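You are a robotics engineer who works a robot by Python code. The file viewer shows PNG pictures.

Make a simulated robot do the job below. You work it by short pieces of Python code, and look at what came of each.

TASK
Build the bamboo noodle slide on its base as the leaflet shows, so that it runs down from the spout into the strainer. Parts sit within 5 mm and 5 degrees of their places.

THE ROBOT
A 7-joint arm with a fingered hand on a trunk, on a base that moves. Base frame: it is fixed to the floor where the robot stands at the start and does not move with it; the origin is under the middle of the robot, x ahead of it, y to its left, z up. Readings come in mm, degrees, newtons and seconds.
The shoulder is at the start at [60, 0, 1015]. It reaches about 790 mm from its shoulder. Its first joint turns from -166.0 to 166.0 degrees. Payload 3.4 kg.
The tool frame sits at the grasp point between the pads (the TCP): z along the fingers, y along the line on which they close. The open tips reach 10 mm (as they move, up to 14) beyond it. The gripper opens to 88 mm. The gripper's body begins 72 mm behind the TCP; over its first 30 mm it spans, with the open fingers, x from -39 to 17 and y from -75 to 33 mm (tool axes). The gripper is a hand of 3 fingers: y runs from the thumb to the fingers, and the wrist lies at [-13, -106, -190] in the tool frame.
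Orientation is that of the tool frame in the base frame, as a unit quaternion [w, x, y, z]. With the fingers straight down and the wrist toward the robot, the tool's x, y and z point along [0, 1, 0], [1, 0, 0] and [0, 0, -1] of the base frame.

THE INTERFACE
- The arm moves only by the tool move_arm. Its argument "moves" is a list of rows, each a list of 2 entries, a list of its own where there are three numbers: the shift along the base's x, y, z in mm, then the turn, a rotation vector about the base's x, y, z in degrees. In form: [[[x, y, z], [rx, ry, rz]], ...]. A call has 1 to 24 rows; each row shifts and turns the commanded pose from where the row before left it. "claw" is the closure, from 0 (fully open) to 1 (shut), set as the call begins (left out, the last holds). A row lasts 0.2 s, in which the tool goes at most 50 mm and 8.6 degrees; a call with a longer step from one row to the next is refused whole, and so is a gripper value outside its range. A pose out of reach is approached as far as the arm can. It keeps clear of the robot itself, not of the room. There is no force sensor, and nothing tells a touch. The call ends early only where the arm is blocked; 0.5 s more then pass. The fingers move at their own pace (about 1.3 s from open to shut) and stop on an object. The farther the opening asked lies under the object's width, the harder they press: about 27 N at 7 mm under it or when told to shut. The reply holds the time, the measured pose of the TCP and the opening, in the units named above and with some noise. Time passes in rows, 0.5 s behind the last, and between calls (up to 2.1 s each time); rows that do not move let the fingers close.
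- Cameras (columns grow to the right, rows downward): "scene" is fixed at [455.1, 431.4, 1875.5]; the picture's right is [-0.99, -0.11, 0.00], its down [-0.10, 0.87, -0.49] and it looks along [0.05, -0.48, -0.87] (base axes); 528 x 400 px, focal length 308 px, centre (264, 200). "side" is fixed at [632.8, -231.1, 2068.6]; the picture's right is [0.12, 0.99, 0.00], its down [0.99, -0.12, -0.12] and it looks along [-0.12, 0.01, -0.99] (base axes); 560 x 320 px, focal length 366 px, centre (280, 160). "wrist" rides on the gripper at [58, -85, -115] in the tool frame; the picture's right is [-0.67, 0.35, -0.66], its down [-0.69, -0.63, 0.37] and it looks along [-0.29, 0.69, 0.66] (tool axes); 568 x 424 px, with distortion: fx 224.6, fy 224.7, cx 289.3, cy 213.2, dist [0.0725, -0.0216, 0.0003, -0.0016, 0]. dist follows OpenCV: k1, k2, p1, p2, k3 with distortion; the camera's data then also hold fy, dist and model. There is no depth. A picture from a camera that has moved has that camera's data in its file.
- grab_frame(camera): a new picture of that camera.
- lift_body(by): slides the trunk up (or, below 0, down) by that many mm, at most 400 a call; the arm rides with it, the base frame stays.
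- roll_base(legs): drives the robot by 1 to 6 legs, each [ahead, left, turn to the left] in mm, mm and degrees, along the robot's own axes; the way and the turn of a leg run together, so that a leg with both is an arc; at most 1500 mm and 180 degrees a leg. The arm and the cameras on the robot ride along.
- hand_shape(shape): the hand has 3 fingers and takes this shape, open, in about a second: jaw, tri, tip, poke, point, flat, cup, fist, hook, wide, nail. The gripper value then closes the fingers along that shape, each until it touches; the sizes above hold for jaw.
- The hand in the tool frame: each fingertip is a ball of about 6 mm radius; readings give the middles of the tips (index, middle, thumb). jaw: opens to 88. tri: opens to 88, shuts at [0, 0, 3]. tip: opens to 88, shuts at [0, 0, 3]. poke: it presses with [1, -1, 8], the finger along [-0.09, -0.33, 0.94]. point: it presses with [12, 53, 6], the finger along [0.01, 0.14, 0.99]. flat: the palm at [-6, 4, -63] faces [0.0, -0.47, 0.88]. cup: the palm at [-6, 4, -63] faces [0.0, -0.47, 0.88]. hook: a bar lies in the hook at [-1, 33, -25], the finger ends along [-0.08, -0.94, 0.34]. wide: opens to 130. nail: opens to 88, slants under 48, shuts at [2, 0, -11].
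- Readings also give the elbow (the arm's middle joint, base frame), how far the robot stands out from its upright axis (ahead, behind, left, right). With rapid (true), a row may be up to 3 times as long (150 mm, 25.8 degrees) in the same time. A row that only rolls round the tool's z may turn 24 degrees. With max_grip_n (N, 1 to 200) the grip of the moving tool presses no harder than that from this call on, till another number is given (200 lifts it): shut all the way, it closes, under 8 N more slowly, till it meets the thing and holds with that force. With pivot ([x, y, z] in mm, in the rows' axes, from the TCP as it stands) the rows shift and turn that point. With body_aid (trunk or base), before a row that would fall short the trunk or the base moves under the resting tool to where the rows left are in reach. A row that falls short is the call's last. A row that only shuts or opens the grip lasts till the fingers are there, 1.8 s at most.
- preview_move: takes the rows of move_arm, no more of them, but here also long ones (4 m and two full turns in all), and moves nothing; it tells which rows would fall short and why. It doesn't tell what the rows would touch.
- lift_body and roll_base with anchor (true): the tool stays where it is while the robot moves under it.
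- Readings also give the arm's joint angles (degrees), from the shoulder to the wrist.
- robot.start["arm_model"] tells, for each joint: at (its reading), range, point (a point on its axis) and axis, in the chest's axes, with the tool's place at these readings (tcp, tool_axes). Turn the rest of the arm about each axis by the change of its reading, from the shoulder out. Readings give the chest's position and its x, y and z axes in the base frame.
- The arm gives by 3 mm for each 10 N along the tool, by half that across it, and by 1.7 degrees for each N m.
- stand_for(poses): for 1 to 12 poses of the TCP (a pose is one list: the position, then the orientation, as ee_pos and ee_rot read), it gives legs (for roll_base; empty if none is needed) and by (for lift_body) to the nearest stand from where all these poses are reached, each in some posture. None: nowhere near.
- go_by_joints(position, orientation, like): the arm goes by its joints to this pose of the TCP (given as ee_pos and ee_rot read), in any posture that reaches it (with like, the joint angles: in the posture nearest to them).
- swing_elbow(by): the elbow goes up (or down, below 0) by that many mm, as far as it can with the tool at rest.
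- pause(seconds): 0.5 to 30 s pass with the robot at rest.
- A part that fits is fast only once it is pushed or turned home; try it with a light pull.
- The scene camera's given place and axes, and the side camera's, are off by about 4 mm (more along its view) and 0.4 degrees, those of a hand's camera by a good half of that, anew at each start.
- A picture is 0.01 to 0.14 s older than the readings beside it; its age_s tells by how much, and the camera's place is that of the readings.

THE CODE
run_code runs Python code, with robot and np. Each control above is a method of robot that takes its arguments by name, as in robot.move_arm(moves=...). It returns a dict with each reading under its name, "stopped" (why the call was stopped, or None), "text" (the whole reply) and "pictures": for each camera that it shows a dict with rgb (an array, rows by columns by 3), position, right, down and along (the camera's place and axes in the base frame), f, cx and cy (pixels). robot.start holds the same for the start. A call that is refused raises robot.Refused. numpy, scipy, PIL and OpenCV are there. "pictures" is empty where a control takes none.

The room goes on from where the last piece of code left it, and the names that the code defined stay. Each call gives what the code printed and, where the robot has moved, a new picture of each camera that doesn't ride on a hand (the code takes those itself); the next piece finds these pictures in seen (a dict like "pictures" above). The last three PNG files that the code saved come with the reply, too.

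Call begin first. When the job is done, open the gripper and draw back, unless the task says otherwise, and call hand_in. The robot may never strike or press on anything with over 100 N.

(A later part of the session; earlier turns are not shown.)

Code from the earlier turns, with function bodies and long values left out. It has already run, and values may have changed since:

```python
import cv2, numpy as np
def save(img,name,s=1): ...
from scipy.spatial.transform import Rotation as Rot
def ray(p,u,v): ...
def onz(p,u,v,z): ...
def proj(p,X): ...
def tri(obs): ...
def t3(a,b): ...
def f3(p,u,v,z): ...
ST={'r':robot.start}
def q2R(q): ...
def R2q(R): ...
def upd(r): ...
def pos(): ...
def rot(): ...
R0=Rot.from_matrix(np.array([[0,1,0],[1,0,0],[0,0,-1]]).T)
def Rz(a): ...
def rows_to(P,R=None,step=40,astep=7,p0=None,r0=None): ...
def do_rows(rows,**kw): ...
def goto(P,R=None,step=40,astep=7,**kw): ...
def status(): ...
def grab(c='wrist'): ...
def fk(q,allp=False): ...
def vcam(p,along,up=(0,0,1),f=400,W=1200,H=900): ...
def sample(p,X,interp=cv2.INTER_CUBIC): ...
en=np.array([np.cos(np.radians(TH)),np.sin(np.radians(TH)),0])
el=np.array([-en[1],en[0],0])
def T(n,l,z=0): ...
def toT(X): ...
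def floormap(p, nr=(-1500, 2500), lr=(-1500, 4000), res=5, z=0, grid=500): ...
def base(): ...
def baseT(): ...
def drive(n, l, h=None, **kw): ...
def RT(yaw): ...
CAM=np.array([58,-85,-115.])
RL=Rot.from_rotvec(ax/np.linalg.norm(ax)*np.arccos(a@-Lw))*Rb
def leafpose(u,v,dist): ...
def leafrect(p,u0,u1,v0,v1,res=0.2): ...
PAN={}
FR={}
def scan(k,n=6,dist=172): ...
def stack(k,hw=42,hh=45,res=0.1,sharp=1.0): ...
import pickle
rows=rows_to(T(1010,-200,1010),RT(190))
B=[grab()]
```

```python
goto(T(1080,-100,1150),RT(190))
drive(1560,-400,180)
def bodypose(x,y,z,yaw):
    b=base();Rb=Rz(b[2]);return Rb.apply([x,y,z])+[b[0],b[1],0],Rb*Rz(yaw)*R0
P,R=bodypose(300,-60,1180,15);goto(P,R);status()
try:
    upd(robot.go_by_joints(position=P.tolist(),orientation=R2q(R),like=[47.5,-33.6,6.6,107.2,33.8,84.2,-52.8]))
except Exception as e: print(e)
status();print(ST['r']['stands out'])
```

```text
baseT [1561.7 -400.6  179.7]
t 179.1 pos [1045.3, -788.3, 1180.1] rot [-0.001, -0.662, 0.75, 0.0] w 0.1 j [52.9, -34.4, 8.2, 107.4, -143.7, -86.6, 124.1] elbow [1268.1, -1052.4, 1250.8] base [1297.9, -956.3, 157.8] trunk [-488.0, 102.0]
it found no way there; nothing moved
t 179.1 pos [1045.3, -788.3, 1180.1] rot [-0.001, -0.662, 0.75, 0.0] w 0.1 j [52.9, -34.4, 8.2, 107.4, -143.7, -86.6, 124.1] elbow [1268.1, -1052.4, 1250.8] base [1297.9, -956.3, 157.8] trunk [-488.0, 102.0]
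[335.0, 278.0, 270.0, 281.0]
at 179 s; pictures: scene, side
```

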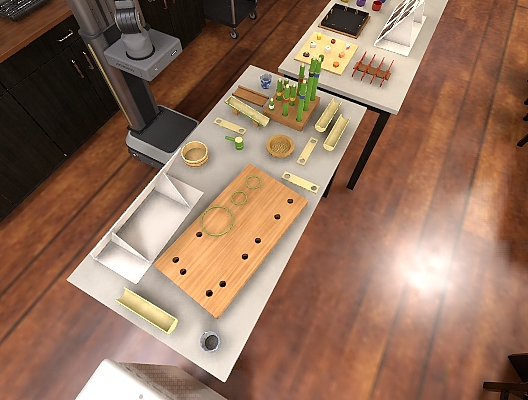

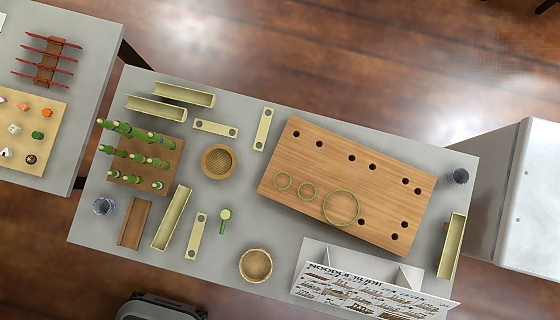

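```python
drive(1560,-400,-90)
def chest(): return np.array(ST['r']['chest position']),np.array(ST['r']['chest axes']).T
def fkw(q):
    c,A=chest();p,R=fk(q);return c+A@p,Rot.from_matrix(A@R)
def gj(q):
    P,R=fkw(q)
    try: upd(robot.go_by_joints(position=P.tolist(),orientation=R2q(R),like=[float(x) for x in q]))
    except Exception as e: print('refused',e)
    status()
print(fkw(ST['r']['joint angles'])[0],pos())
for q in ([47.5,-33.6,6.6,107.2,-143,-10,124],[47.5,-33.6,6.6,107.2,34,12,-53],[47.5,-33.6,6.6,107.2,33.8,84.2,-52.8]):
    print(toT(fkw(q)[0]));gj(q)
```

```text
baseT [1560.3 -401.9  -89.4]
[ 1130.4 -1211.   1180.8] [ 1131.2 -1209.5  1180.1]
[1339.1 -785.  1366.8]
t 185.3 pos [948.1, -1228.7, 1366.5] rot [0.342, 0.781, -0.332, -0.404] w 0.1 j [51.4, -33.8, 8.6, 106.9, -135.2, -11.6, 117.7] elbow [1390.5, -984.6, 1248.0] base [1296.1, -957.1, -111.5] trunk [-488.0, 102.0]
[1340.5 -785.6 1359.7]
t 188.7 pos [948.7, -1230.1, 1360.5] rot [0.334, 0.79, -0.331, -0.394] w 0.1 j [46.7, -33.4, 6.4, 106.9, 30.3, 11.6, -49.4] elbow [1384.1, -974.2, 1251.8] base [1296.1, -957.1, -111.5] trunk [-488.0, 102.0]
[1504.1 -704.9 1179.6]
t 190.7 pos [1131.1, -1215.6, 1179.8] rot [0.001, 0.998, -0.06, -0.002] w 0.1 j [46.5, -33.8, 6.1, 107.6, 33.4, 83.5, -52.4] elbow [1385.1, -973.2, 1251.6] base [1296.1, -957.1, -111.5] trunk [-488.0, 102.0]
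at 191 s; pictures: scene, side
```

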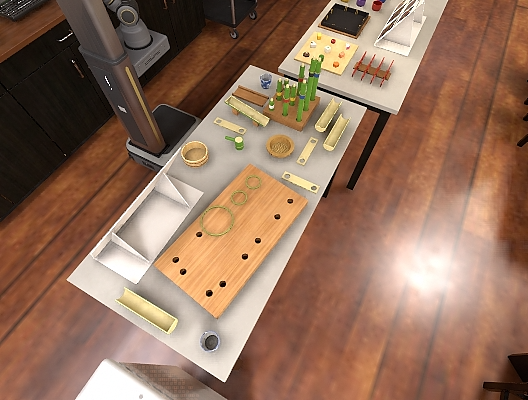

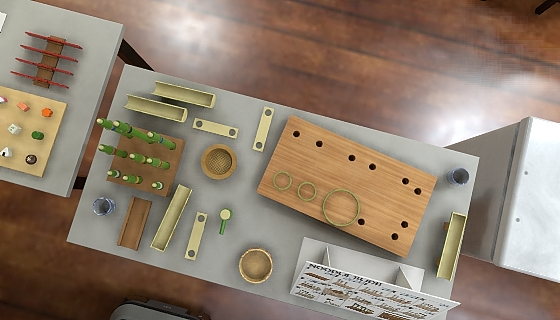

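```python
for wp in [(1350,-1250,-90),(1300,-2400,180),(150,-2400,180),(-170,-2350,90),(-220,-1200,90),(-220,-150,0)]:
    drive(*wp)
    if ST['r']['stopped']: break
status();print(ST['r']['stands out'])
```

```text
baseT [ 1355.8 -1250.    -89.3]
baseT [ 1335.5 -2403.4   182. ]
baseT [  147.7 -2413.7   180.8]
baseT [ -167.  -2347.6    89.4]
baseT [ -238.3 -1200.1    91.2]
baseT [-224.7 -156.8    2.2]
t 232.6 pos [0.9, -219.5, 1178.2] rot [0.0, 0.738, 0.674, 0.001] w 0.1 j [46.5, -33.7, 6.1, 107.5, 33.4, 83.5, -52.4] elbow [-250.5, 26.8, 1252.8] base [-267.1, -61.2, -19.8] trunk [-488.0, 102.0]
[342.0, 271.0, 264.0, 275.0]
at 233 s; pictures: scene, side
```

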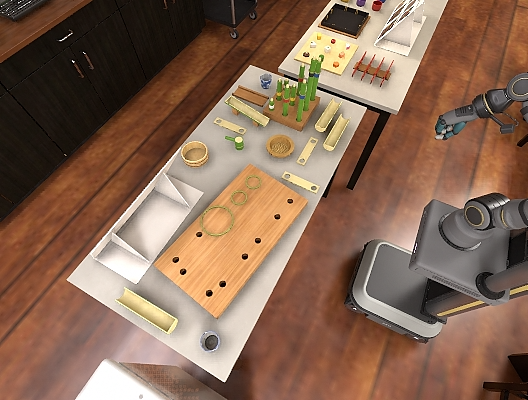

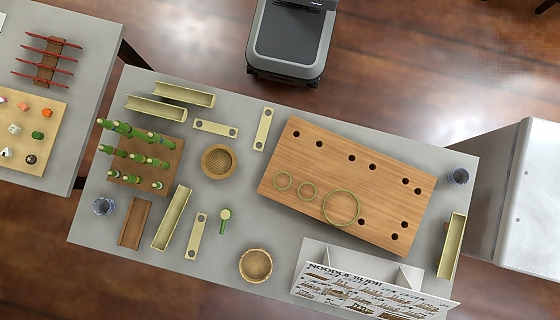

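```python
drive(-40,220,0)
upd(robot.hand_shape(shape='jaw'))
goto(T(480,200,1050),RT(0),claw=0.6);status()
ps=[grab() for i in range(8)]
print(np.array([p['position'] for p in ps]));
with np.printoptions(precision=4): print(np.array([p['along'] for p in ps]))
for i in range(5):
    r=upd(robot.pause(seconds=0.5));print(r['ee_pos'],r['ee_rot'],r['joint angles'],r['robot x, y, heading'],r['chest position'])
def topview(p,z,nr,lr,res=0.5):
    LL,NN=np.meshgrid(np.arange(lr[1],lr[0],-res),np.arange(nr[1],nr[0],-res))
    return np.ascontiguousarray(sample(p,NN[...,None]*en+LL[...,None]*el+np.array([0,0,z])))
save(topview(ps[0],845,(350,800),(-100,600)),'l1.png');save(ps[0]['rgb'],'l2.png',2)
```

```text
baseT [-37.  219.3   0.4]
t 238.6 pos [522.0, 5.3, 1048.9] rot [-0.001, 0.829, 0.56, -0.001] w 35.2 j [47.0, 2.8, 42.3, 100.6, 2.0, 40.7, -6.4] elbow [139.2, 170.5, 1274.5] base [47.7, 217.1, -21.5] trunk [-488.0, 102.0]
[[ 463.8   92.  1165.6]
 [ 463.8   92.  1165.6]
 [ 463.8   92.  1165.6]
 [ 463.8   92.  1165.6]
 [ 463.8   92.  1165.6]
 [ 463.8   92.  1165.6]
 [ 463.8   92.  1165.6]
 [ 463.8   92.  1165.6]]
[[ 0.5366 -0.5231 -0.6621]
 [ 0.5366 -0.5231 -0.6621]
 [ 0.5366 -0.5231 -0.6621]
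 [ 0.5366 -0.5231 -0.6621]
 [ 0.5366 -0.5231 -0.6621]
 [ 0.5366 -0.5231 -0.6621]
 [ 0.5366 -0.5231 -0.6621]
 [ 0.5366 -0.5231 -0.6621]]
[522.1, 5.3, 1048.7] [0.0, 0.829, 0.56, -0.001] [47.0, 2.7, 42.3, 100.6, 2.1, 40.6, -6.5] [47.7, 217.1, -21.5] [50.5, 218.9, 1014.9]
[522.1, 5.3, 1048.7] [0.0, 0.829, 0.56, -0.001] [47.0, 2.7, 42.3, 100.6, 2.1, 40.6, -6.5] [47.7, 217.1, -21.5] [50.5, 218.9, 1014.9]
[522.1, 5.3, 1048.7] [0.0, 0.829, 0.56, -0.001] [47.0, 2.7, 42.3, 100.6, 2.1, 40.6, -6.5] [47.7, 217.1, -21.5] [50.5, 218.9, 1014.9]
[522.1, 5.3, 1048.7] [0.0, 0.829, 0.56, -0.001] [47.0, 2.7, 42.3, 100.6, 2.1, 40.6, -6.5] [47.7, 217.1, -21.5] [50.5, 218.9, 1014.9]
[522.1, 5.3, 1048.7] [0.0, 0.829, 0.56, -0.001] [47.0, 2.7, 42.3, 100.6, 2.1, 40.6, -6.5] [47.7, 217.1, -21.5] [50.5, 218.9, 1014.9]
at 241 s; pictures: scene, side, l1.png, l2.png
```

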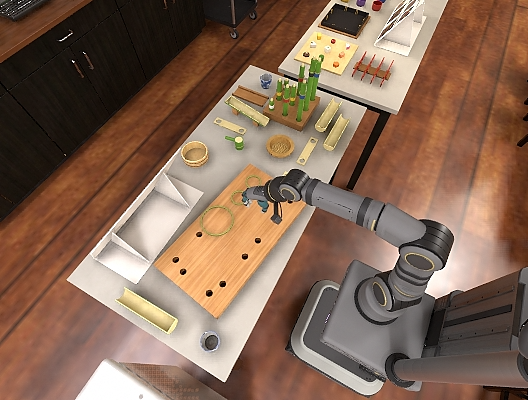

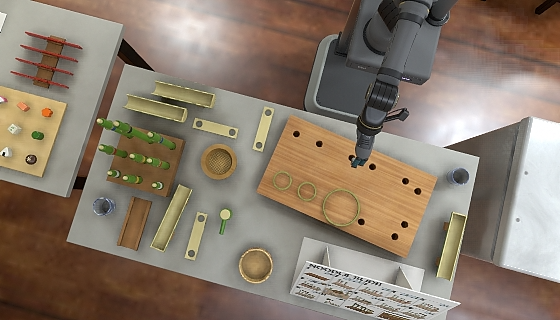

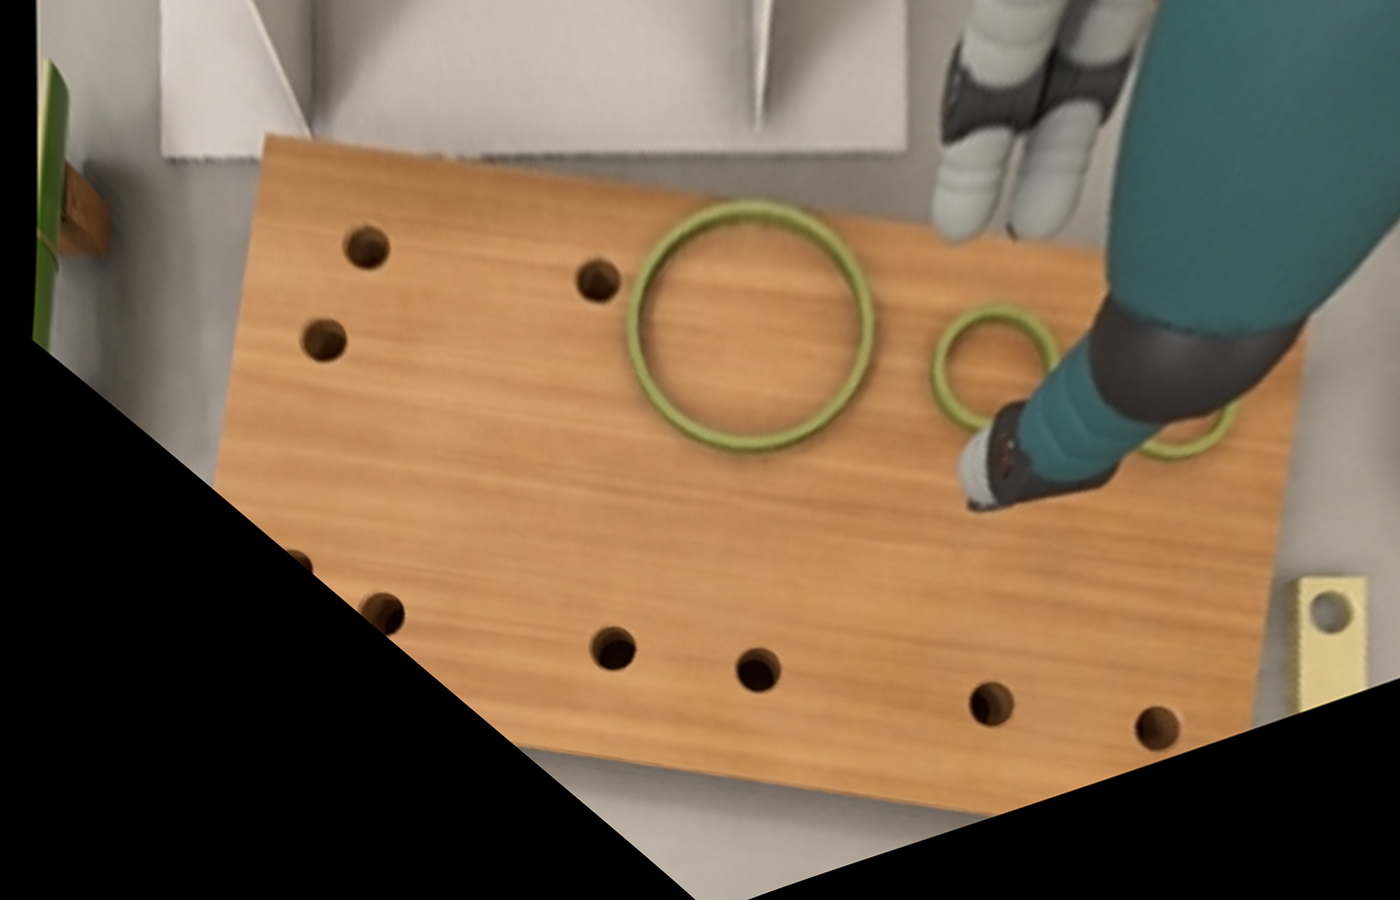

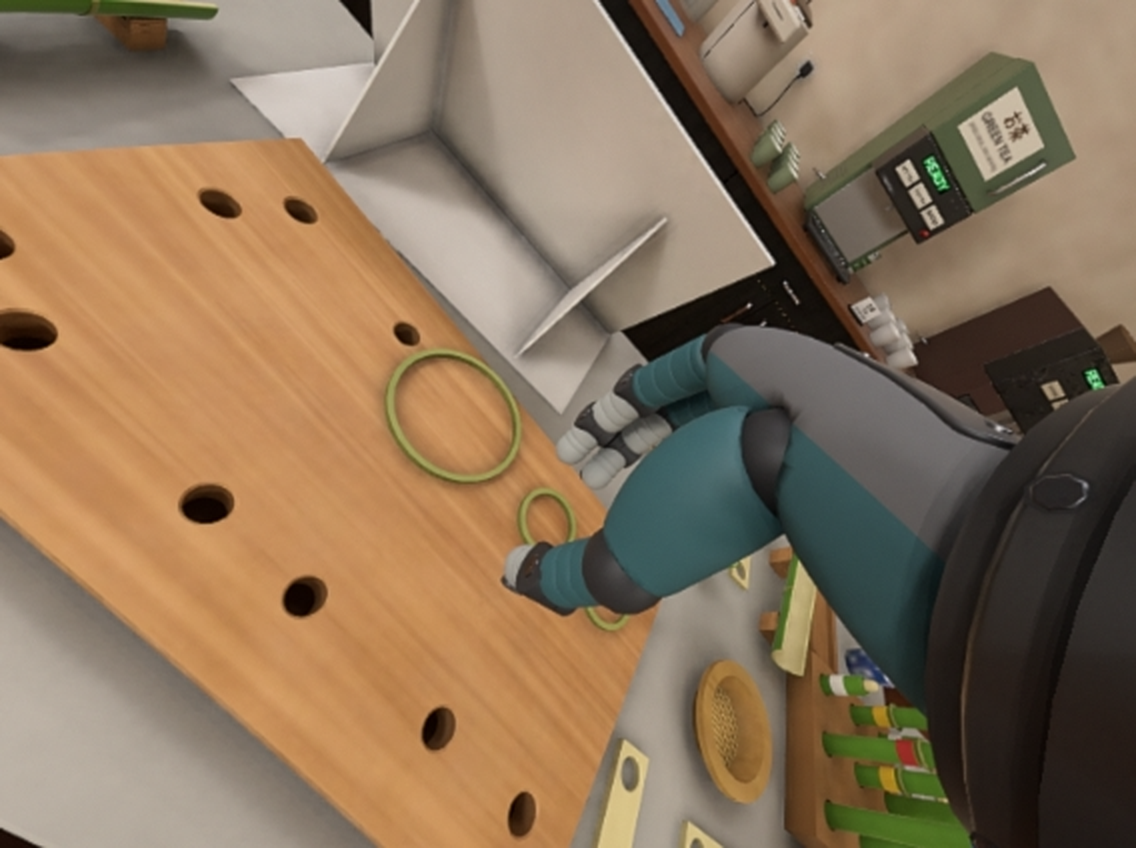

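```python
def can(P,R):
    rows=rows_to(P,R,step=100,astep=15)[:24]
    t=robot.preview_move(moves=rows)['text']
    return t.startswith('every row is in reach'),t.split('\n')[0]
def sgoto(P,R=None,**kw):
    ok,t=can(P,R)
    if not ok: print('NOT OK',toT(P),t);return None
    return goto(P,R,**kw)
def RTt(yaw,pitch=0,roll=0):
    # pitch>0: fingertips swing toward tool +y ; roll about tool y
    return RT(yaw)*Rot.from_euler('x',-pitch,degrees=True)*Rot.from_euler('y',roll,degrees=True)
def shot():
    p=grab();p['ee']=pos();p['R']=rot();p['j']=ST['r']['joint angles'];p['base']=base();p['tips']=np.array(ST['r']['fingertips']);return p
CAL=[]
views=[(480,200,1000,0,0,0),(470,100,930,0,0,0),(480,20,930,-30,0,0),(450,50,1000,-60,0,0),(500,150,950,-60,0,0),(520,300,950,-40,0,0),(520,380,940,0,0,0),(620,380,930,0,0,0),(620,300,920,30,0,0),
(500,400,930,40,0,0),(520,400,1000,70,0,0),(500,250,950,80,0,0),(480,120,950,60,0,0),(480,200,1050,30,-20,0),(500,250,1020,0,-25,0),(500,250,1000,0,0,20),(500,250,1000,0,0,-20),(560,200,1000,20,15,0),(480,330,910,20,0,0),(460,180,910,10,0,0)]
for n,l,z,yaw,pi,ro in views:
    r=sgoto(T(n,l,z),RTt(yaw,pi,ro))
    if r is None: continue
    if r['stopped']: break
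    upd(robot.pause(seconds=0.5))
    CAL.append(shot());print(toT(pos()),ST['r']['joint angles'],ST['r']['trunk travel left (down, up)'])
save(np.vstack([np.hstack([p['rgb'] for p in CAL[i:i+4]]) for i in range(0,len(CAL)//4*4,4)]),'l1.png',0.7)
```

```text
[ 479.1  201.3 1001.6] [45.9, 4.7, 41.6, 108.0, 0.3, 31.8, -5.6] [-488.0, 102.0]
[470.7 101.2 929.7] [60.5, 16.1, 43.0, 111.2, 5.2, 22.2, -25.8] [-488.0, 102.0]
[479.4  17.2 929.9] [35.8, 17.6, 12.7, 104.5, -18.5, 22.0, 20.0] [-488.0, 102.0]
[ 448.7   48.8 1000.2] [16.8, 7.6, 3.0, 103.0, -36.2, 47.8, 65.7] [-488.0, 102.0]
[499.7 150.5 950.8] [4.1, 19.5, 6.9, 97.2, -44.8, 53.5, 86.9] [-488.0, 102.0]
[520.5 297.4 948.4] [-4.6, 23.9, 16.7, 92.4, -48.6, 54.3, 85.0] [-488.0, 102.0]
[521.2 382.9 940.5] [1.4, 23.3, 26.6, 96.8, -44.0, 33.0, 51.6] [-488.0, 102.0]
[621.3 380.2 928. ] [-1.3, 46.8, 26.5, 62.9, -42.1, 42.7, 38.1] [-488.0, 102.0]
[617.  301.4 921.6] [26.5, 53.7, 51.6, 65.9, -32.1, 41.2, -13.5] [-488.0, 102.0]
[501.2 397.  928.9] [32.1, 35.1, 58.9, 97.7, -27.4, 29.8, -7.5] [-488.0, 102.0]
[ 519.4  400.1 1001.6] [30.6, 52.4, 74.1, 69.9, -25.7, 61.0, -42.3] [-488.0, 102.0]
[499.7 250.3 948.8] [52.0, 60.2, 78.3, 76.2, -24.8, 69.7, -66.4] [-488.0, 102.0]
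[481.6 118.9 951.2] [71.7, 57.7, 78.7, 81.6, -23.5, 65.4, -63.5] [-488.0, 102.0]
[ 476.5  202.8 1049.6] [50.3, 33.2, 67.4, 74.0, -25.4, 75.2, -18.2] [-488.0, 102.0]
[ 500.9  249.2 1020.4] [30.8, 35.9, 53.0, 67.9, -31.3, 77.4, 17.6] [-488.0, 102.0]
[ 500.8  250.9 1000. ] [70.6, 25.3, 75.6, 104.8, -11.0, 30.2, 9.4] [-488.0, 102.0]
[ 499.5  248.5 1000.3] [33.6, 14.1, 50.9, 102.4, -52.7, 44.9, 37.7] [-488.0, 102.0]
[561.3 199.9 999.4] [67.2, 39.4, 74.6, 96.8, -30.0, 23.5, -11.5] [-488.0, 102.0]
[480.5 332.2 911.1] [38.0, 22.1, 53.8, 112.6, -33.1, 19.4, 16.0] [-488.0, 102.0]
[458.5 176.6 909.1] [75.8, 24.2, 70.2, 118.7, -26.0, 19.2, -2.2] [-488.0, 102.0]
at 283 s; pictures: scene, side, l1.png
```

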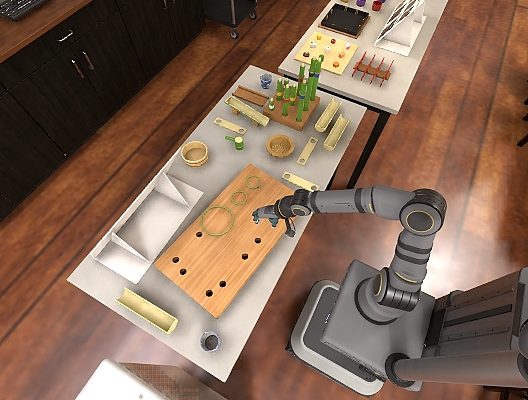

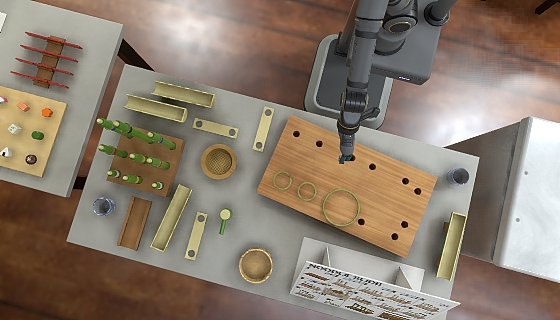

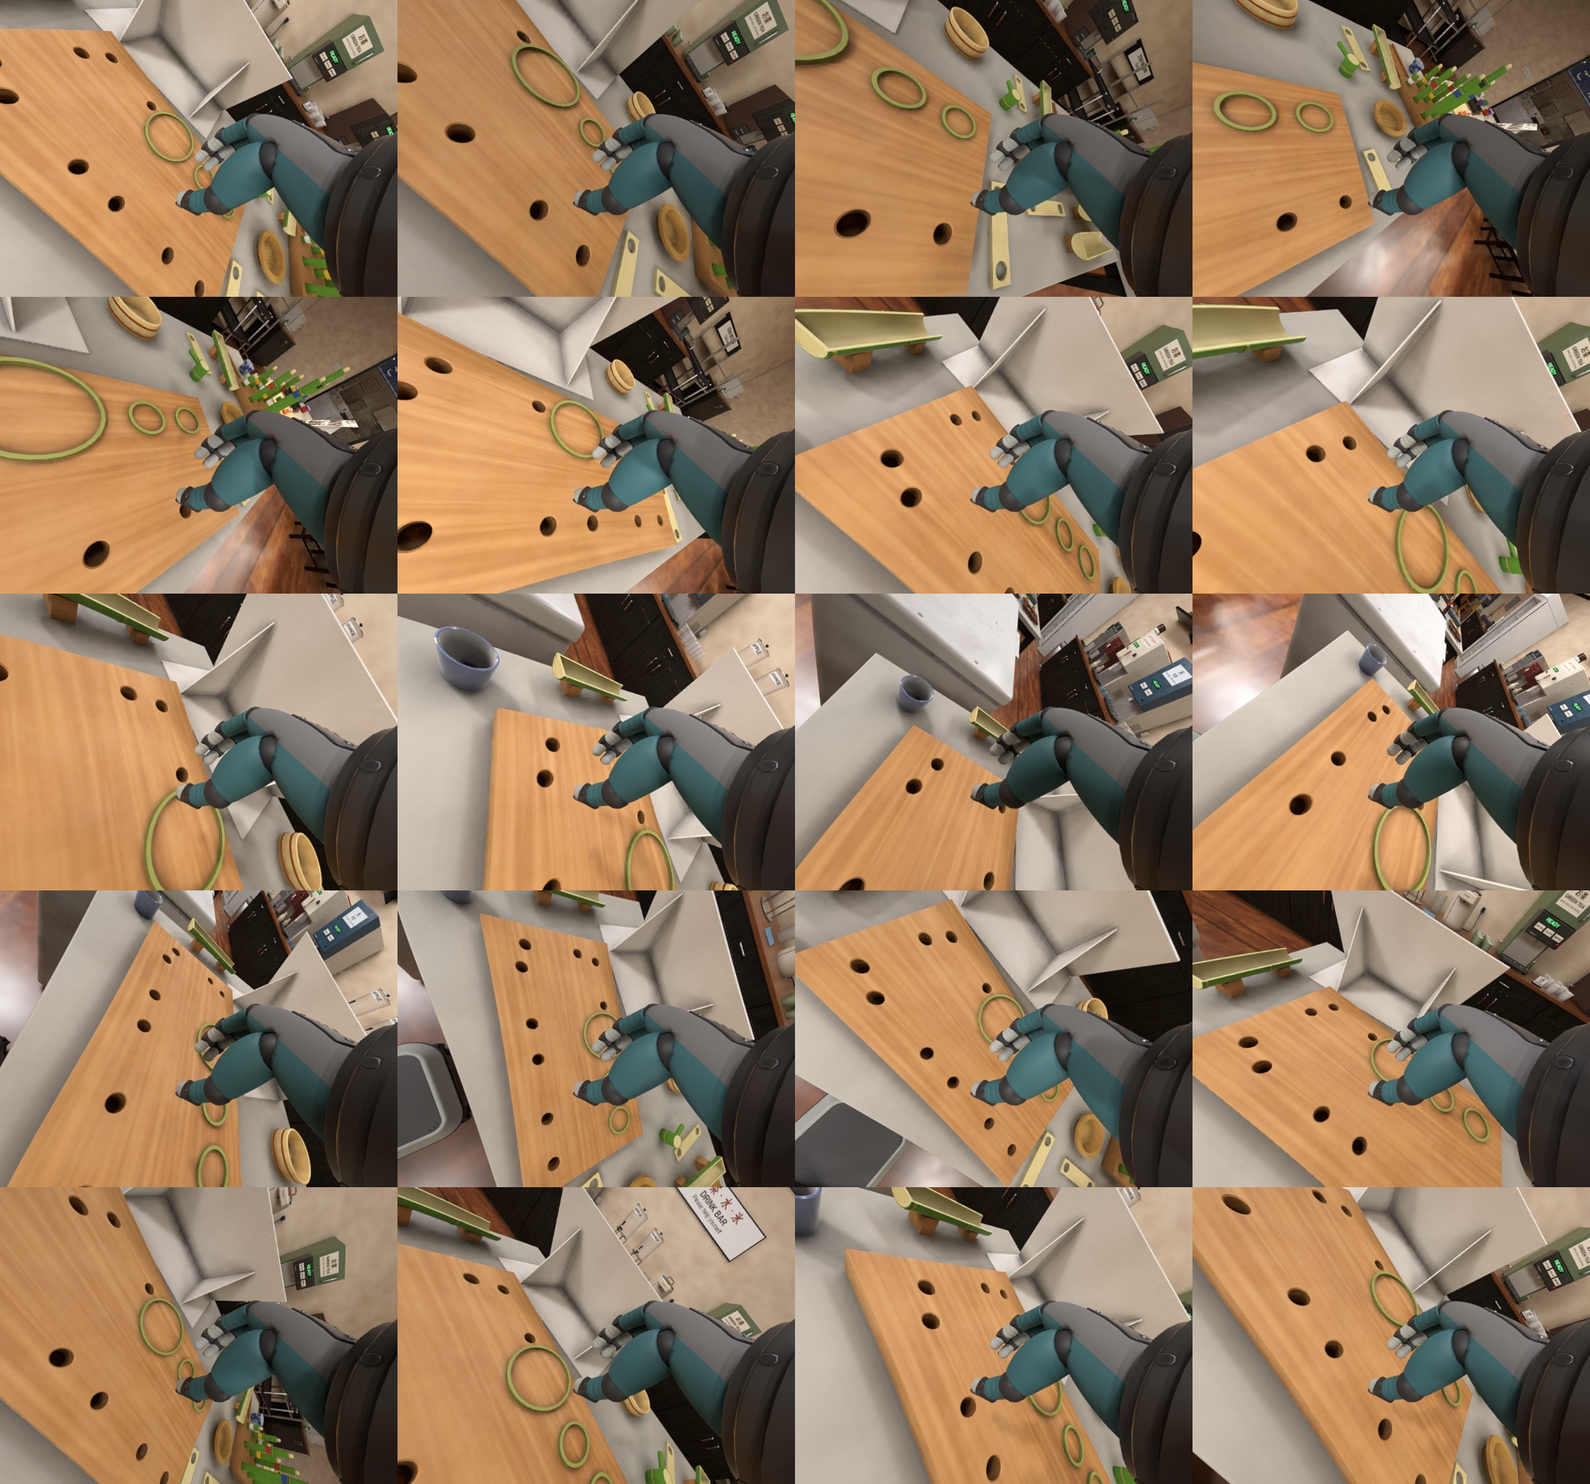

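```python
H0={1:(436,21),2:(448,104),3:(465,221),4:(476,293),5:(493,409),6:(515,455),7:(630,438),8:(677,417),9:(660,301)}
ZB=845
def crop(p,c,hw=20,res=0.2):
    g=np.arange(-hw,hw,res)+res/2
    LL,NN=np.meshgrid(-g,-g)
    return sample(p,np.array(c)+NN[...,None]*en+LL[...,None]*el)
tiles=[]
for p in CAL[:10]:
    tiles.append(np.hstack([crop(p,T(*H0[k],ZB),hw=18) for k in H0]))
save(np.vstack(tiles),'l1.png',0.9)
```

```text
at 283 s; pictures: l1.png
```

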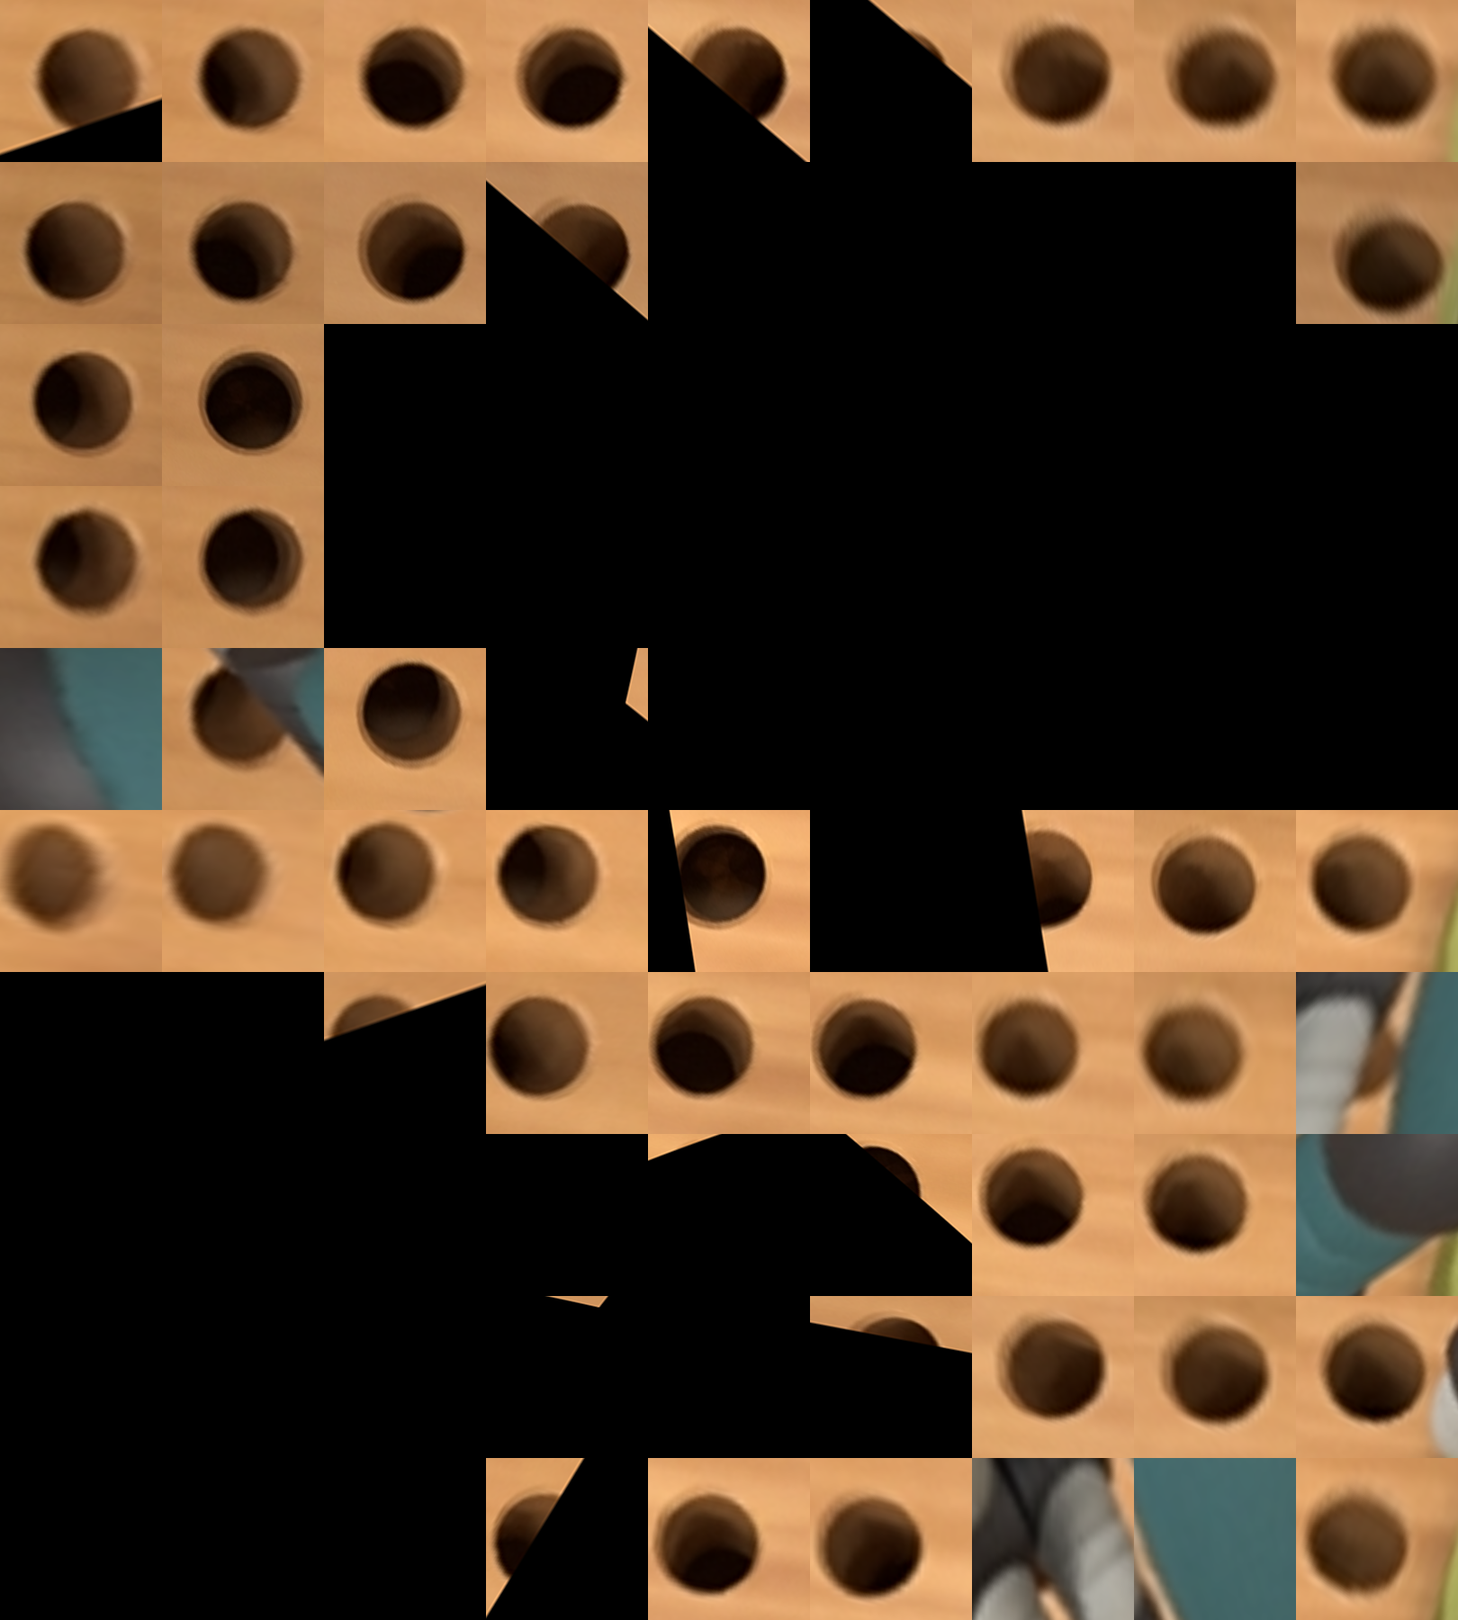

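```python
from scipy.optimize import least_squares
from scipy.ndimage import map_coordinates
def fitcirc(pts):
    A=np.c_[2*pts,np.ones(len(pts))];s=np.linalg.lstsq(A,(pts**2).sum(1),rcond=None)[0]
    c=s[:2];r=np.sqrt(s[2]+c@c);return c,r,np.linalg.norm(pts-c,axis=1)-r
def findhole(p,c,rad=11,hw=22,res=0.2):
    im=crop(p,c,hw,res).astype(float);g=im[...,0]
    wood=(im[...,0]>im[...,2]*1.4)&(g>110)
    if wood.mean()<0.3: return None
    lv=np.median(g[wood]);m=((g<lv*0.72)&(im.sum(2)>0)&(im[...,0]>=im[...,2])).astype(np.uint8)
    n,lab,st,ce=cv2.connectedComponentsWithStats(m);best=None
    for i in range(1,n):
        a=st[i,4]*res*res
        if 0.75<a/(np.pi*rad*rad)<1.25: best=i
    if best is None: return None
    cx,cy=ce[best];th=np.linspace(0,2*np.pi,72,endpoint=False);rr=np.arange(rad-4,rad+4,0.1)/res;pts=[]
    for t in th:
        xs,ys=cx+rr*np.cos(t),cy+rr*np.sin(t)
        pr=map_coordinates(g,[ys,xs],order=1,mode='nearest');pb=map_coordinates(im[...,2],[ys,xs],order=1,mode='nearest')
        if pr[-1]<lv*.8 or pr[-1]<pb[-1]*1.3: continue
        inn=pr[5:15].mean();thr=(inn+pr[-8:].mean())/2;k=np.where(pr<thr)[0]
        if len(k)==0 or k[-1]>=len(rr)-1: continue
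        k=k[-1];r_=rr[k]+(rr[1]-rr[0])*(thr-pr[k])/(pr[k+1]-pr[k]);pts.append([cx+r_*np.cos(t),cy+r_*np.sin(t)])
    if len(pts)<66: return None
    cc,r,e=fitcirc(np.array(pts))
    if e.std()*res>0.35: return None
    X=np.array(c)+(hw-(cc[1]+.5)*res)*en+(hw-(cc[0]+.5)*res)*el
    return X,r*res,e.std()*res
OBS=[]
for i,p in enumerate(CAL):
    for k in H0:
        f=findhole(p,T(*H0[k],ZB))
        if f: OBS.append((i,k,proj(p,f[0]),f[1],f[0]))
print(len(OBS),np.mean([o[3] for o in OBS]))
def camR(p): return np.array([p['right'],p['down'],p['along']]).T
Rtc=Rot.from_matrix(np.array([p['R'].inv().as_matrix()@camR(p) for p in CAL])).mean();ptc=np.mean([p['R'].inv().apply(p['position']-p['ee']) for p in CAL],0)
print(ptc,np.std([p['R'].inv().apply(p['position']-p['ee']) for p in CAL],0))
def toolR(p): return Rot.from_matrix(camR(p))*Rtc.inv()
def corr(p,x):
    Rt=toolR(p);Rc=(Rt*Rot.from_rotvec(x[3:6],degrees=True)*Rtc).as_matrix()
    return {**p,'position':p['position']+Rt.apply(x[:3]),'right':Rc[:,0],'down':Rc[:,1],'along':Rc[:,2]}
def res1(x):
    C=[corr(p,x[:6]) for p in CAL];Hh=x[7:].reshape(9,2)
    return np.concatenate([proj(C[i],T(*Hh[k-1],x[6]))-uv for i,k,uv,_,_ in OBS])
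x0=np.r_[np.zeros(6),ZB,np.array(list(H0.values())).ravel()]
s=least_squares(res1,x0,loss='soft_l1');e=s.fun.reshape(-1,2)
with np.printoptions(precision=2):
    print(s.x[:7],s.x[7:].reshape(9,2),e.std())
    for i in range(len(CAL)):
        ee=np.array([e[j] for j,o in enumerate(OBS) if o[0]==i]);print(i,len(ee),ee.mean(0) if len(ee) else '',ee.std(0) if len(ee) else '')
```

```text
87 10.937125727743895
[  58.8  -85.8 -115.9] [1.1 0.8 0.8]
[ -3.3   -1.28   2.57  -0.11   0.42   0.23 835.3 ] [[434.32  16.15]
 [447.39 100.19]
 [465.71 219.03]
 [477.26 293.37]
 [495.71 412.01]
 [518.26 459.18]
 [637.18 440.97]
 [684.23 418.38]
 [666.17 299.76]] 0.6126192507045901
0 6 [-2.09 -0.29] [0.48 0.2 ]
1 3 [ 0.2  -0.23] [0.19 0.12]
2 2 [0.15 0.46] [0.09 0.12]
3 2 [0.48 0.07] [0.18 0.1 ]
4 1 [-0.56 -0.05] [0. 0.]
5 5 [ 0.21 -0.22] [0.27 0.26]
6 5 [-0.05 -0.1 ] [0.03 0.17]
7 2 [-0.12 -0.76] [0.01 0.15]
8 3 [-0.39 -0.64] [0.11 0.26]
9 3 [0.09 0.23] [0.1  0.09]
10 2 [ 0.13 -0.  ] [0.   0.04]
11 4 [-0.01  0.57] [0.25 0.21]
12 6 [-0.18 -0.48] [0.21 0.47]
13 9 [ 0.23 -0.64] [0.16 0.14]
14 9 [ 0.02 -0.07] [0.07 0.13]
15 7 [-0.14  0.45] [0.22 0.26]
16 6 [0.77 0.59] [0.25 0.89]
17 3 [-0.27  0.88] [0.05 0.05]
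18 5 [-0.22  0.6 ] [0.17 0.07]
19 4 [0.75 0.38] [0.1  0.13]
at 283 s; pictures: none, as the robot has not moved
```

```python
with np.printoptions(precision=2):
    c,A=chest()
    for i,p in enumerate(CAL):
        dR=(p['R'].inv()*toolR(p)).as_rotvec(degrees=True)
        Pf,Rf=fk(p['j']);Pf=c+A@Pf;Rf=Rot.from_matrix(A@Rf)
        print(i,toolR(p).inv().apply(p['position']-p['ee']),p['position']-p['ee']-toolR(p).apply(CAM),dR,'| fk',Pf-p['ee'],(Rf*toolR(p).inv()).as_rotvec(degrees=True),p['base'],p['age_s'])
```

```text
0 [  56.03  -85.54 -116.77] [-1.23 -1.63  1.77] [-0.03  0.07 -0.04] | fk [ 0.58 -0.43 -0.62] [0.14 0.15 0.03] [ 47.7 217.1 -21.5] 0.049
1 [  57.8   -87.07 -116.03] [-1.99  0.59  1.04] [0.05 0.09 0.01] | fk [ 0.14 -0.41  0.74] [-0.04  0.02  0.  ] [ 47.7 217.1 -21.5] 0.033
2 [  59.13  -85.82 -115.95] [0.38 1.35 0.94] [-0.11 -0.04 -0.05] | fk [1.4  1.12 0.85] [0.1  0.04 0.03] [ 47.7 217.1 -21.5] 0.051
3 [  58.86  -86.21 -117.68] [0.67 1.32 2.68] [-0.08  0.06  0.09] | fk [1.25 0.71 2.05] [ 0.01 -0.03 -0.02] [ 47.7 217.1 -21.5] 0.018
4 [  57.77  -86.01 -115.69] [-0.36  0.97  0.69] [0.09 0.04 0.08] | fk [0.75 0.77 1.  ] [0.01 0.06 0.06] [ 47.7 217.1 -21.5] 0.036
5 [  58.52  -87.48 -115.26] [-0.7   2.43  0.26] [-0.08  0.04  0.02] | fk [0.48 1.79 0.11] [0.08 0.11 0.04] [ 47.7 217.1 -21.5] 0.037
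6 [  58.98  -86.04 -115.8 ] [-0.61  1.3   0.79] [-0.01 -0.05 -0.04] | fk [0.65 0.08 0.19] [0.12 0.04 0.07] [ 47.7 217.1 -21.5] 0.022
7 [  59.33  -85.78 -116.29] [-0.22  1.53  1.29] [-0.   -0.1   0.04] | fk [0.84 0.69 0.75] [0.18 0.08 0.08] [ 47.7 217.1 -21.5] 0.039
8 [  57.52  -85.68 -116.9 ] [-0.61 -0.56  1.9 ] [ 0.12 -0.08  0.  ] | fk [ 0.93 -0.59 -0.1 ] [ 0.11  0.   -0.02] [ 47.7 217.1 -21.5] 0.024
9 [  61.24  -86.16 -116.64] [-2.09  2.72  1.66] [ 0.01 -0.09 -0.09] | fk [-0.24  1.94  0.03] [0.13 0.05 0.01] [ 47.7 217.1 -21.5] 0.025
10 [  59.14  -84.16 -114.56] [-0.29  1.39 -0.44] [0.03 0.05 0.02] | fk [1.09 1.13 0.09] [0.07 0.03 0.06] [ 47.7 217.1 -21.5] 0.042
11 [  59.51  -84.69 -116.35] [-1.11  1.06  1.35] [ 0.1  -0.05 -0.02] | fk [1.05 0.58 2.13] [ 0.09 -0.01 -0.1 ] [ 47.7 217.1 -21.5] 0.043
12 [  59.48  -85.56 -115.23] [-1.35  0.82  0.22] [-0.04 -0.07  0.07] | fk [0.85 1.54 0.72] [ 0.01  0.11 -0.03] [ 47.7 217.1 -21.5] 0.028
13 [  57.46  -86.13 -115.21] [-0.91 -0.67  0.59] [0.05 0.1  0.06] | fk [ 1.55 -0.03  0.57] [ 0.03 -0.11  0.07] [ 47.7 217.1 -21.5] 0.029
14 [  59.11  -86.1  -115.38] [-0.35  1.34  0.82] [-0.09 -0.1   0.03] | fk [0.84 0.89 0.7 ] [ 0.07 -0.06  0.03] [ 47.7 217.1 -21.5] 0.03
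15 [  59.26  -85.12 -114.95] [0.34 1.16 0.38] [-0.07  0.07 -0.04] | fk [ 1.23  1.65 -0.46] [ 0.16 -0.04  0.06] [ 47.7 217.1 -21.5] 0.031
16 [  59.14  -86.06 -116.75] [-0.38  1.93  1.27] [ 0.09  0.1  -0.04] | fk [ 1.37 -0.02 -0.2 ] [-0.01  0.01 -0.06] [ 47.7 217.1 -21.5] 0.032
17 [  59.36  -84.25 -115.94] [0.53 1.35 1.1 ] [ 0.03 -0.   -0.08] | fk [0.7  1.4  0.62] [ 0.15  0.01 -0.05] [ 47.7 217.1 -21.5] 0.05
18 [  59.54  -85.66 -115.73] [-0.61  1.57  0.73] [ 0.01 -0.04  0.02] | fk [0.33 0.29 0.48] [ 0.13  0.1  -0.04] [ 47.7 217.1 -21.5] 0.018
19 [  59.77  -86.26 -115.36] [-0.87  1.99  0.37] [-0.08  0.01 -0.03] | fk [1.05 0.35 0.39] [-0.01  0.01  0.01] [ 47.7 217.1 -21.5] 0.019
at 283 s; pictures: none, as the robot has not moved
```

```python
c0,A0=chest()
for p in CAL: p['chest']=(c0,A0)
def toolpose(p,mode,dq=None):
    c,A=p['chest']
    Pf,Rf=fk(np.array(p['j']));Pf=c+A@Pf;Rf=Rot.from_matrix(A@Rf)
    Rc=toolR(p);Pc=p['position']-Rc.apply(CAM)
    if mode=='cam':P,R=Pc,Rc
    elif mode=='ee':P,R=p['ee'],p['R']
    elif mode=='fk':P,R=Pf,Rf
    else: P,R=(Pc+p['ee']+Pf)/3,Rot.concatenate([Rc,p['R'],Rf]).mean()
    if dq is not None:
        P2,R2=fk(np.array(p['j'])+dq);P=P+(c+A@P2-Pf);R=Rot.from_matrix(A@R2)*Rf.inv()*R
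    return P,R
def mk(p,P,Rt,x):
    Rc=(Rt*Rot.from_rotvec(x[3:6],degrees=True)*Rtc).as_matrix()
    return {**p,'position':P+Rt.apply(CAM+x[:3]),'right':Rc[:,0],'down':Rc[:,1],'along':Rc[:,2]}
for mode,jo in [('cam',0),('ee',0),('fk',0),('mean',0),('fk',1),('mean',1)]:
    TP=[toolpose(p,mode) for p in CAL]
    def res2(x):
        tp=[toolpose(p,mode,np.r_[0,x[25:30],0]) for p in CAL] if jo else TP
        C=[mk(p,*t,x) for p,t in zip(CAL,tp)];Hh=x[7:25].reshape(9,2)
        return np.concatenate([proj(C[i],T(*Hh[k-1],x[6]))-uv for i,k,uv,_,_ in OBS])
    s2=least_squares(res2,np.r_[s.x,np.zeros(5*jo)],loss='soft_l1');e=s2.fun.reshape(-1,2)
    with np.printoptions(precision=2):
        print(mode,jo,s2.x[:7],s2.x[7:9],s2.x[25:],round(e.std(),3))
        print(np.array([np.linalg.norm(np.mean([e[j] for j,o in enumerate(OBS) if o[0]==i],0)) for i in range(20)]))
```

```text
cam 0 [ -3.3   -1.28   2.57  -0.11   0.42   0.23 835.3 ] [434.32  16.15] [] 0.613
[2.11 0.31 0.49 0.49 0.56 0.3  0.11 0.77 0.75 0.25 0.13 0.57 0.51 0.68 0.07 0.47 0.97 0.92 0.64 0.84]
ee 0 [ -2.25  -1.66   2.64  -0.15   0.27   0.34 835.58] [434.82  16.54] [] 0.425
[0.32 1.18 0.54 0.51 0.26 0.63 0.49 0.54 0.9  0.92 0.22 0.1  0.79 0.43 0.16 0.49 0.13 0.55 0.44 0.2 ]
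fk 0 [ -1.    -1.09   1.53  -0.01   0.08   0.26 836.61] [436.11  17.21] [] 0.337
[0.78 0.47 0.59 0.24 0.47 0.2  0.24 0.12 0.8  0.43 0.15 0.55 0.18 0.35 0.33 0.67 0.3  0.35 0.15 0.24]
mean 0 [ -2.21  -1.3    2.26  -0.08   0.26   0.27 835.83] [435.13  16.66] [] 0.259
[0.65 0.29 0.09 0.18 0.37 0.14 0.14 0.37 0.39 0.12 0.12 0.38 0.47 0.19 0.05 0.14 0.36 0.44 0.36 0.23]
fk 1 [ -0.98  -1.1    1.76  -0.04   0.06   0.26 836.78] [436.75  16.72] [-0.05 -0.   -0.07  0.01 -0.01] 0.322
[0.63 0.65 0.54 0.19 0.28 0.22 0.34 0.06 0.86 0.34 0.21 0.52 0.27 0.36 0.22 0.58 0.18 0.22 0.3  0.33]
mean 1 [ -2.32  -1.58   2.03  -0.15   0.23   0.29 836.59] [434.59  16.48] [ 0.   -0.03 -0.04  0.03  0.11] 0.237
[0.44 0.44 0.08 0.23 0.27 0.13 0.19 0.23 0.41 0.08 0.06 0.37 0.43 0.18 0.08 0.21 0.17 0.22 0.27 0.26]
at 283 s; pictures: none, as the robot has not moved
```

```python
CAMG=np.array([58.3,-85.3,-115.4])
def fuse(p):
    c,A=p['chest']
    Pf,Rf=fk(np.array(p['j']));Pf=c+A@Pf;Rf=Rot.from_matrix(A@Rf)
    Rc=toolR(p);Pc=p['position']-Rc.apply(CAMG)
    return .45*Pf+.32*p['ee']+.23*Pc,Rot.concatenate([Rf,p['R'],Rc]).mean(weights=[.35,.3,.35])
TP=[fuse(p) for p in CAL]
def res3(x):
    C=[mk(p,*t,x) for p,t in zip(CAL,TP)];Hh=x[7:25].reshape(9,2)
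    return np.concatenate([proj(C[i],T(*Hh[k-1],x[6]))-uv for i,k,uv,_,_ in OBS]+[x[:3]/2*0.5,x[3:6]/.25*0.5])
s3=least_squares(res3,s.x,loss='soft_l1');XC=s3.x[:6].copy();ZB=s3.x[6];HOLE={k:T(*s3.x[7:25].reshape(9,2)[k-1],ZB) for k in H0}
def fix(p):
    P,R=fuse(p);q=mk(p,P,R,XC);q['P']=P;q['Rt']=R;return q
def shot():
    p=grab();p['ee']=pos();p['R']=rot();p['j']=ST['r']['joint angles'];p['base']=base();p['tips']=np.array(ST['r']['fingertips']);p['chest']=chest();p['w']=ST['r']['grip_width']
    return fix(p)
CF=[fix(p) for p in CAL]
with np.printoptions(precision=2):
    print(XC,ZB,s3.fun[:-6].std())
    for k in HOLE: print(k,toT(HOLE[k]))
    for a,b in [(1,2),(2,3),(3,4),(4,5),(6,7),(8,9)]: print(a,b,np.linalg.norm(HOLE[a]-HOLE[b]),np.degrees(np.arctan2(*(toT(HOLE[b]-HOLE[a])[1::-1]))))
    print(np.mean([findhole(CF[i],HOLE[k])[1] for i,k,*_ in OBS if findhole(CF[i],HOLE[k])]))
def draw(p,pts,col=(255,0,0),r=1.5,s=1,img=None):
    img=p['rgb'].copy() if img is None else img
    for uv in np.atleast_2d(proj(p,pts)):
        if np.all(np.abs(uv)<5000): cv2.circle(img,(int(uv[0]*16),int(uv[1]*16)),int(r*16),col,1,cv2.LINE_AA,4)
    return img
p=CF[-1];V=vcam(p,p['P']-p['position'],up=-p['Rt'].apply([0,0,1]),f=1500)
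img=V['rgb'].copy()
for t in p['tips']:
    X=p['P']+p['Rt'].apply(t);draw(V,X,r=6*1500/np.linalg.norm(X-p['position']),img=img)
print(p['tips']);save(img,'l1.png')
```

```text
[-1.86 -1.31  1.98 -0.07  0.21  0.27] 836.0238401064987 0.23078790075540823
1 [435.33  16.75 836.02]
2 [448.25 100.59 836.02]
3 [466.58 219.18 836.02]
4 [477.96 293.36 836.02]
5 [496.17 411.92 836.02]
6 [518.63 458.93 836.02]
7 [636.91 440.6  836.02]
8 [683.88 418.16 836.02]
9 [665.91 299.97 836.02]
1 2 84.83310390227041 81.24330174348768
2 3 119.99363324500409 81.21185915352677
3 4 75.04764768868607 81.27771182835872
4 5 119.95641761918768 81.27182631109581
6 7 119.69267728741026 -8.808599232650849
8 9 119.54709464496554 -98.64990438035308
11.227292542633664
[[  4.6  24.5   2.9]
 [ -9.1  24.1   2.7]
 [  0.  -23.6   3.4]]
at 283 s; pictures: l1.png
```

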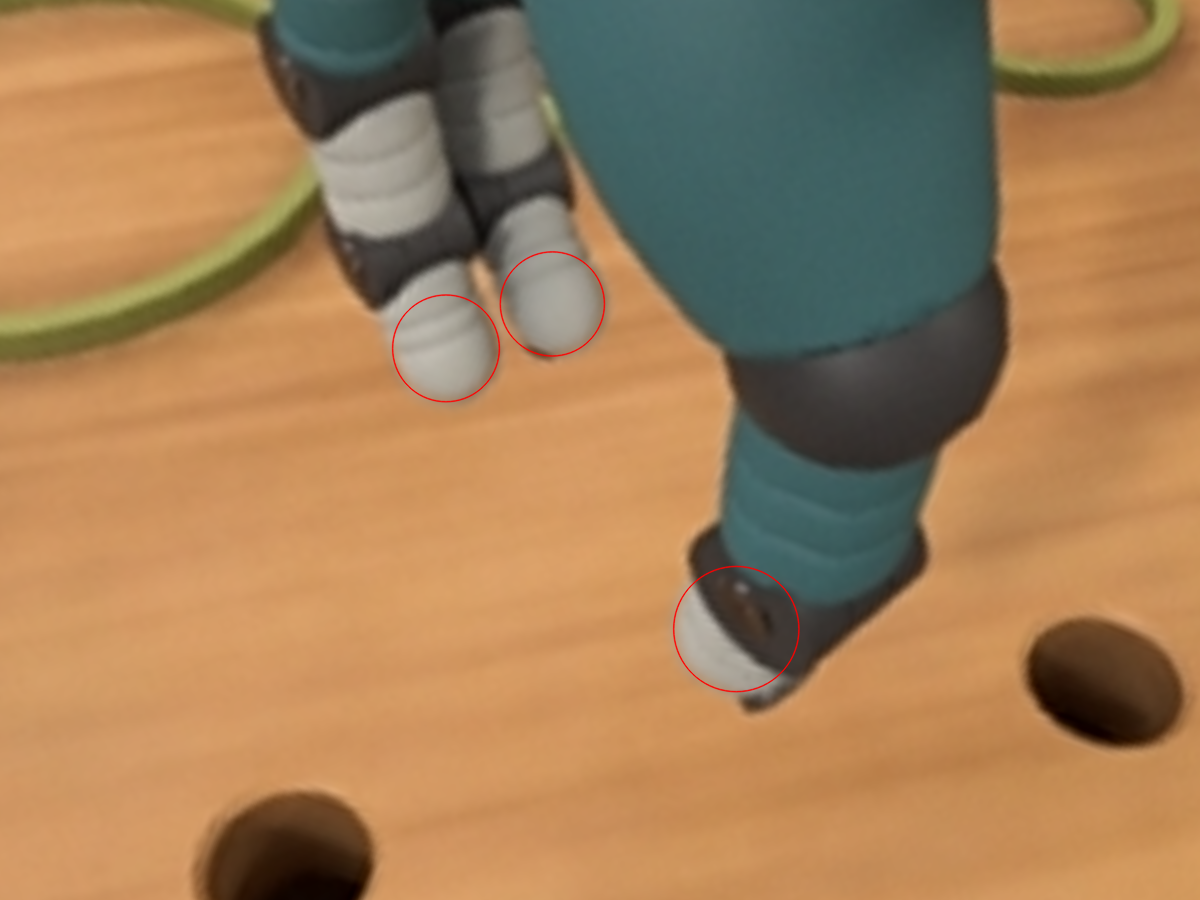

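```python
goto(T(420,150,1050),RT(0))
drive(-20,-170,0);status()
RK=[]
for n,l,z,yaw,pi,ro in [(480,-20,1000,-20,0,0),(560,-180,1000,-85,0,0),(420,-230,1020,-50,0,0),(380,-400,1060,-10,0,0),(500,-380,1190,-20,0,0),(400,-520,1150,10,0,0)]:
    r=sgoto(T(n,l,z),RTt(yaw,pi,ro))
    if r is None: continue
    if r['stopped']: break
    upd(robot.pause(seconds=0.5))
    RK.append(shot());print(toT(pos()),ST['r']['joint angles'],ST['r']['trunk travel left (down, up)'])
    if len(RK)==3: break
for k in (1,2):
    f=findhole(RK[0],HOLE[k]);print(k,f and toT(f[0]-HOLE[k]))
VR=[vcam(p,T(610,-430,920)-p['position'],f=900) for p in RK]
for i in range(3): save(VR[i]['rgb'],f'l{i}.png')
```

```text
baseT [ -22.3 -163.8   -0.5]
t 287.2 pos [307.7, -388.8, 1050.3] rot [0.002, 0.833, 0.553, 0.001] w 35.2 j [125.4, 22.0, 121.2, 112.7, -20.6, 42.6, 2.5] elbow [-78.8, -234.0, 1266.4] base [-82.0, -143.5, -22.5] trunk [-489.0, 101.0]
[ 481.5  -18.6 1002. ] [104.7, -15.5, 124.8, 100.4, -17.2, 44.3, 53.0] [-489.0, 101.0]
[ 558.2 -180.6  998.1] [141.9, -51.9, 121.3, 56.6, 5.9, 82.3, 80.0] [-489.0, 101.0]
[ 421.4 -227.6 1021.1] [66.2, -16.8, 60.1, 116.3, -15.6, 46.3, 54.1] [-489.0, 101.0]
1 [ 0.4 -1.1  0. ]
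2 None
at 295 s; pictures: scene, side, l0.png, l1.png, l2.png
```

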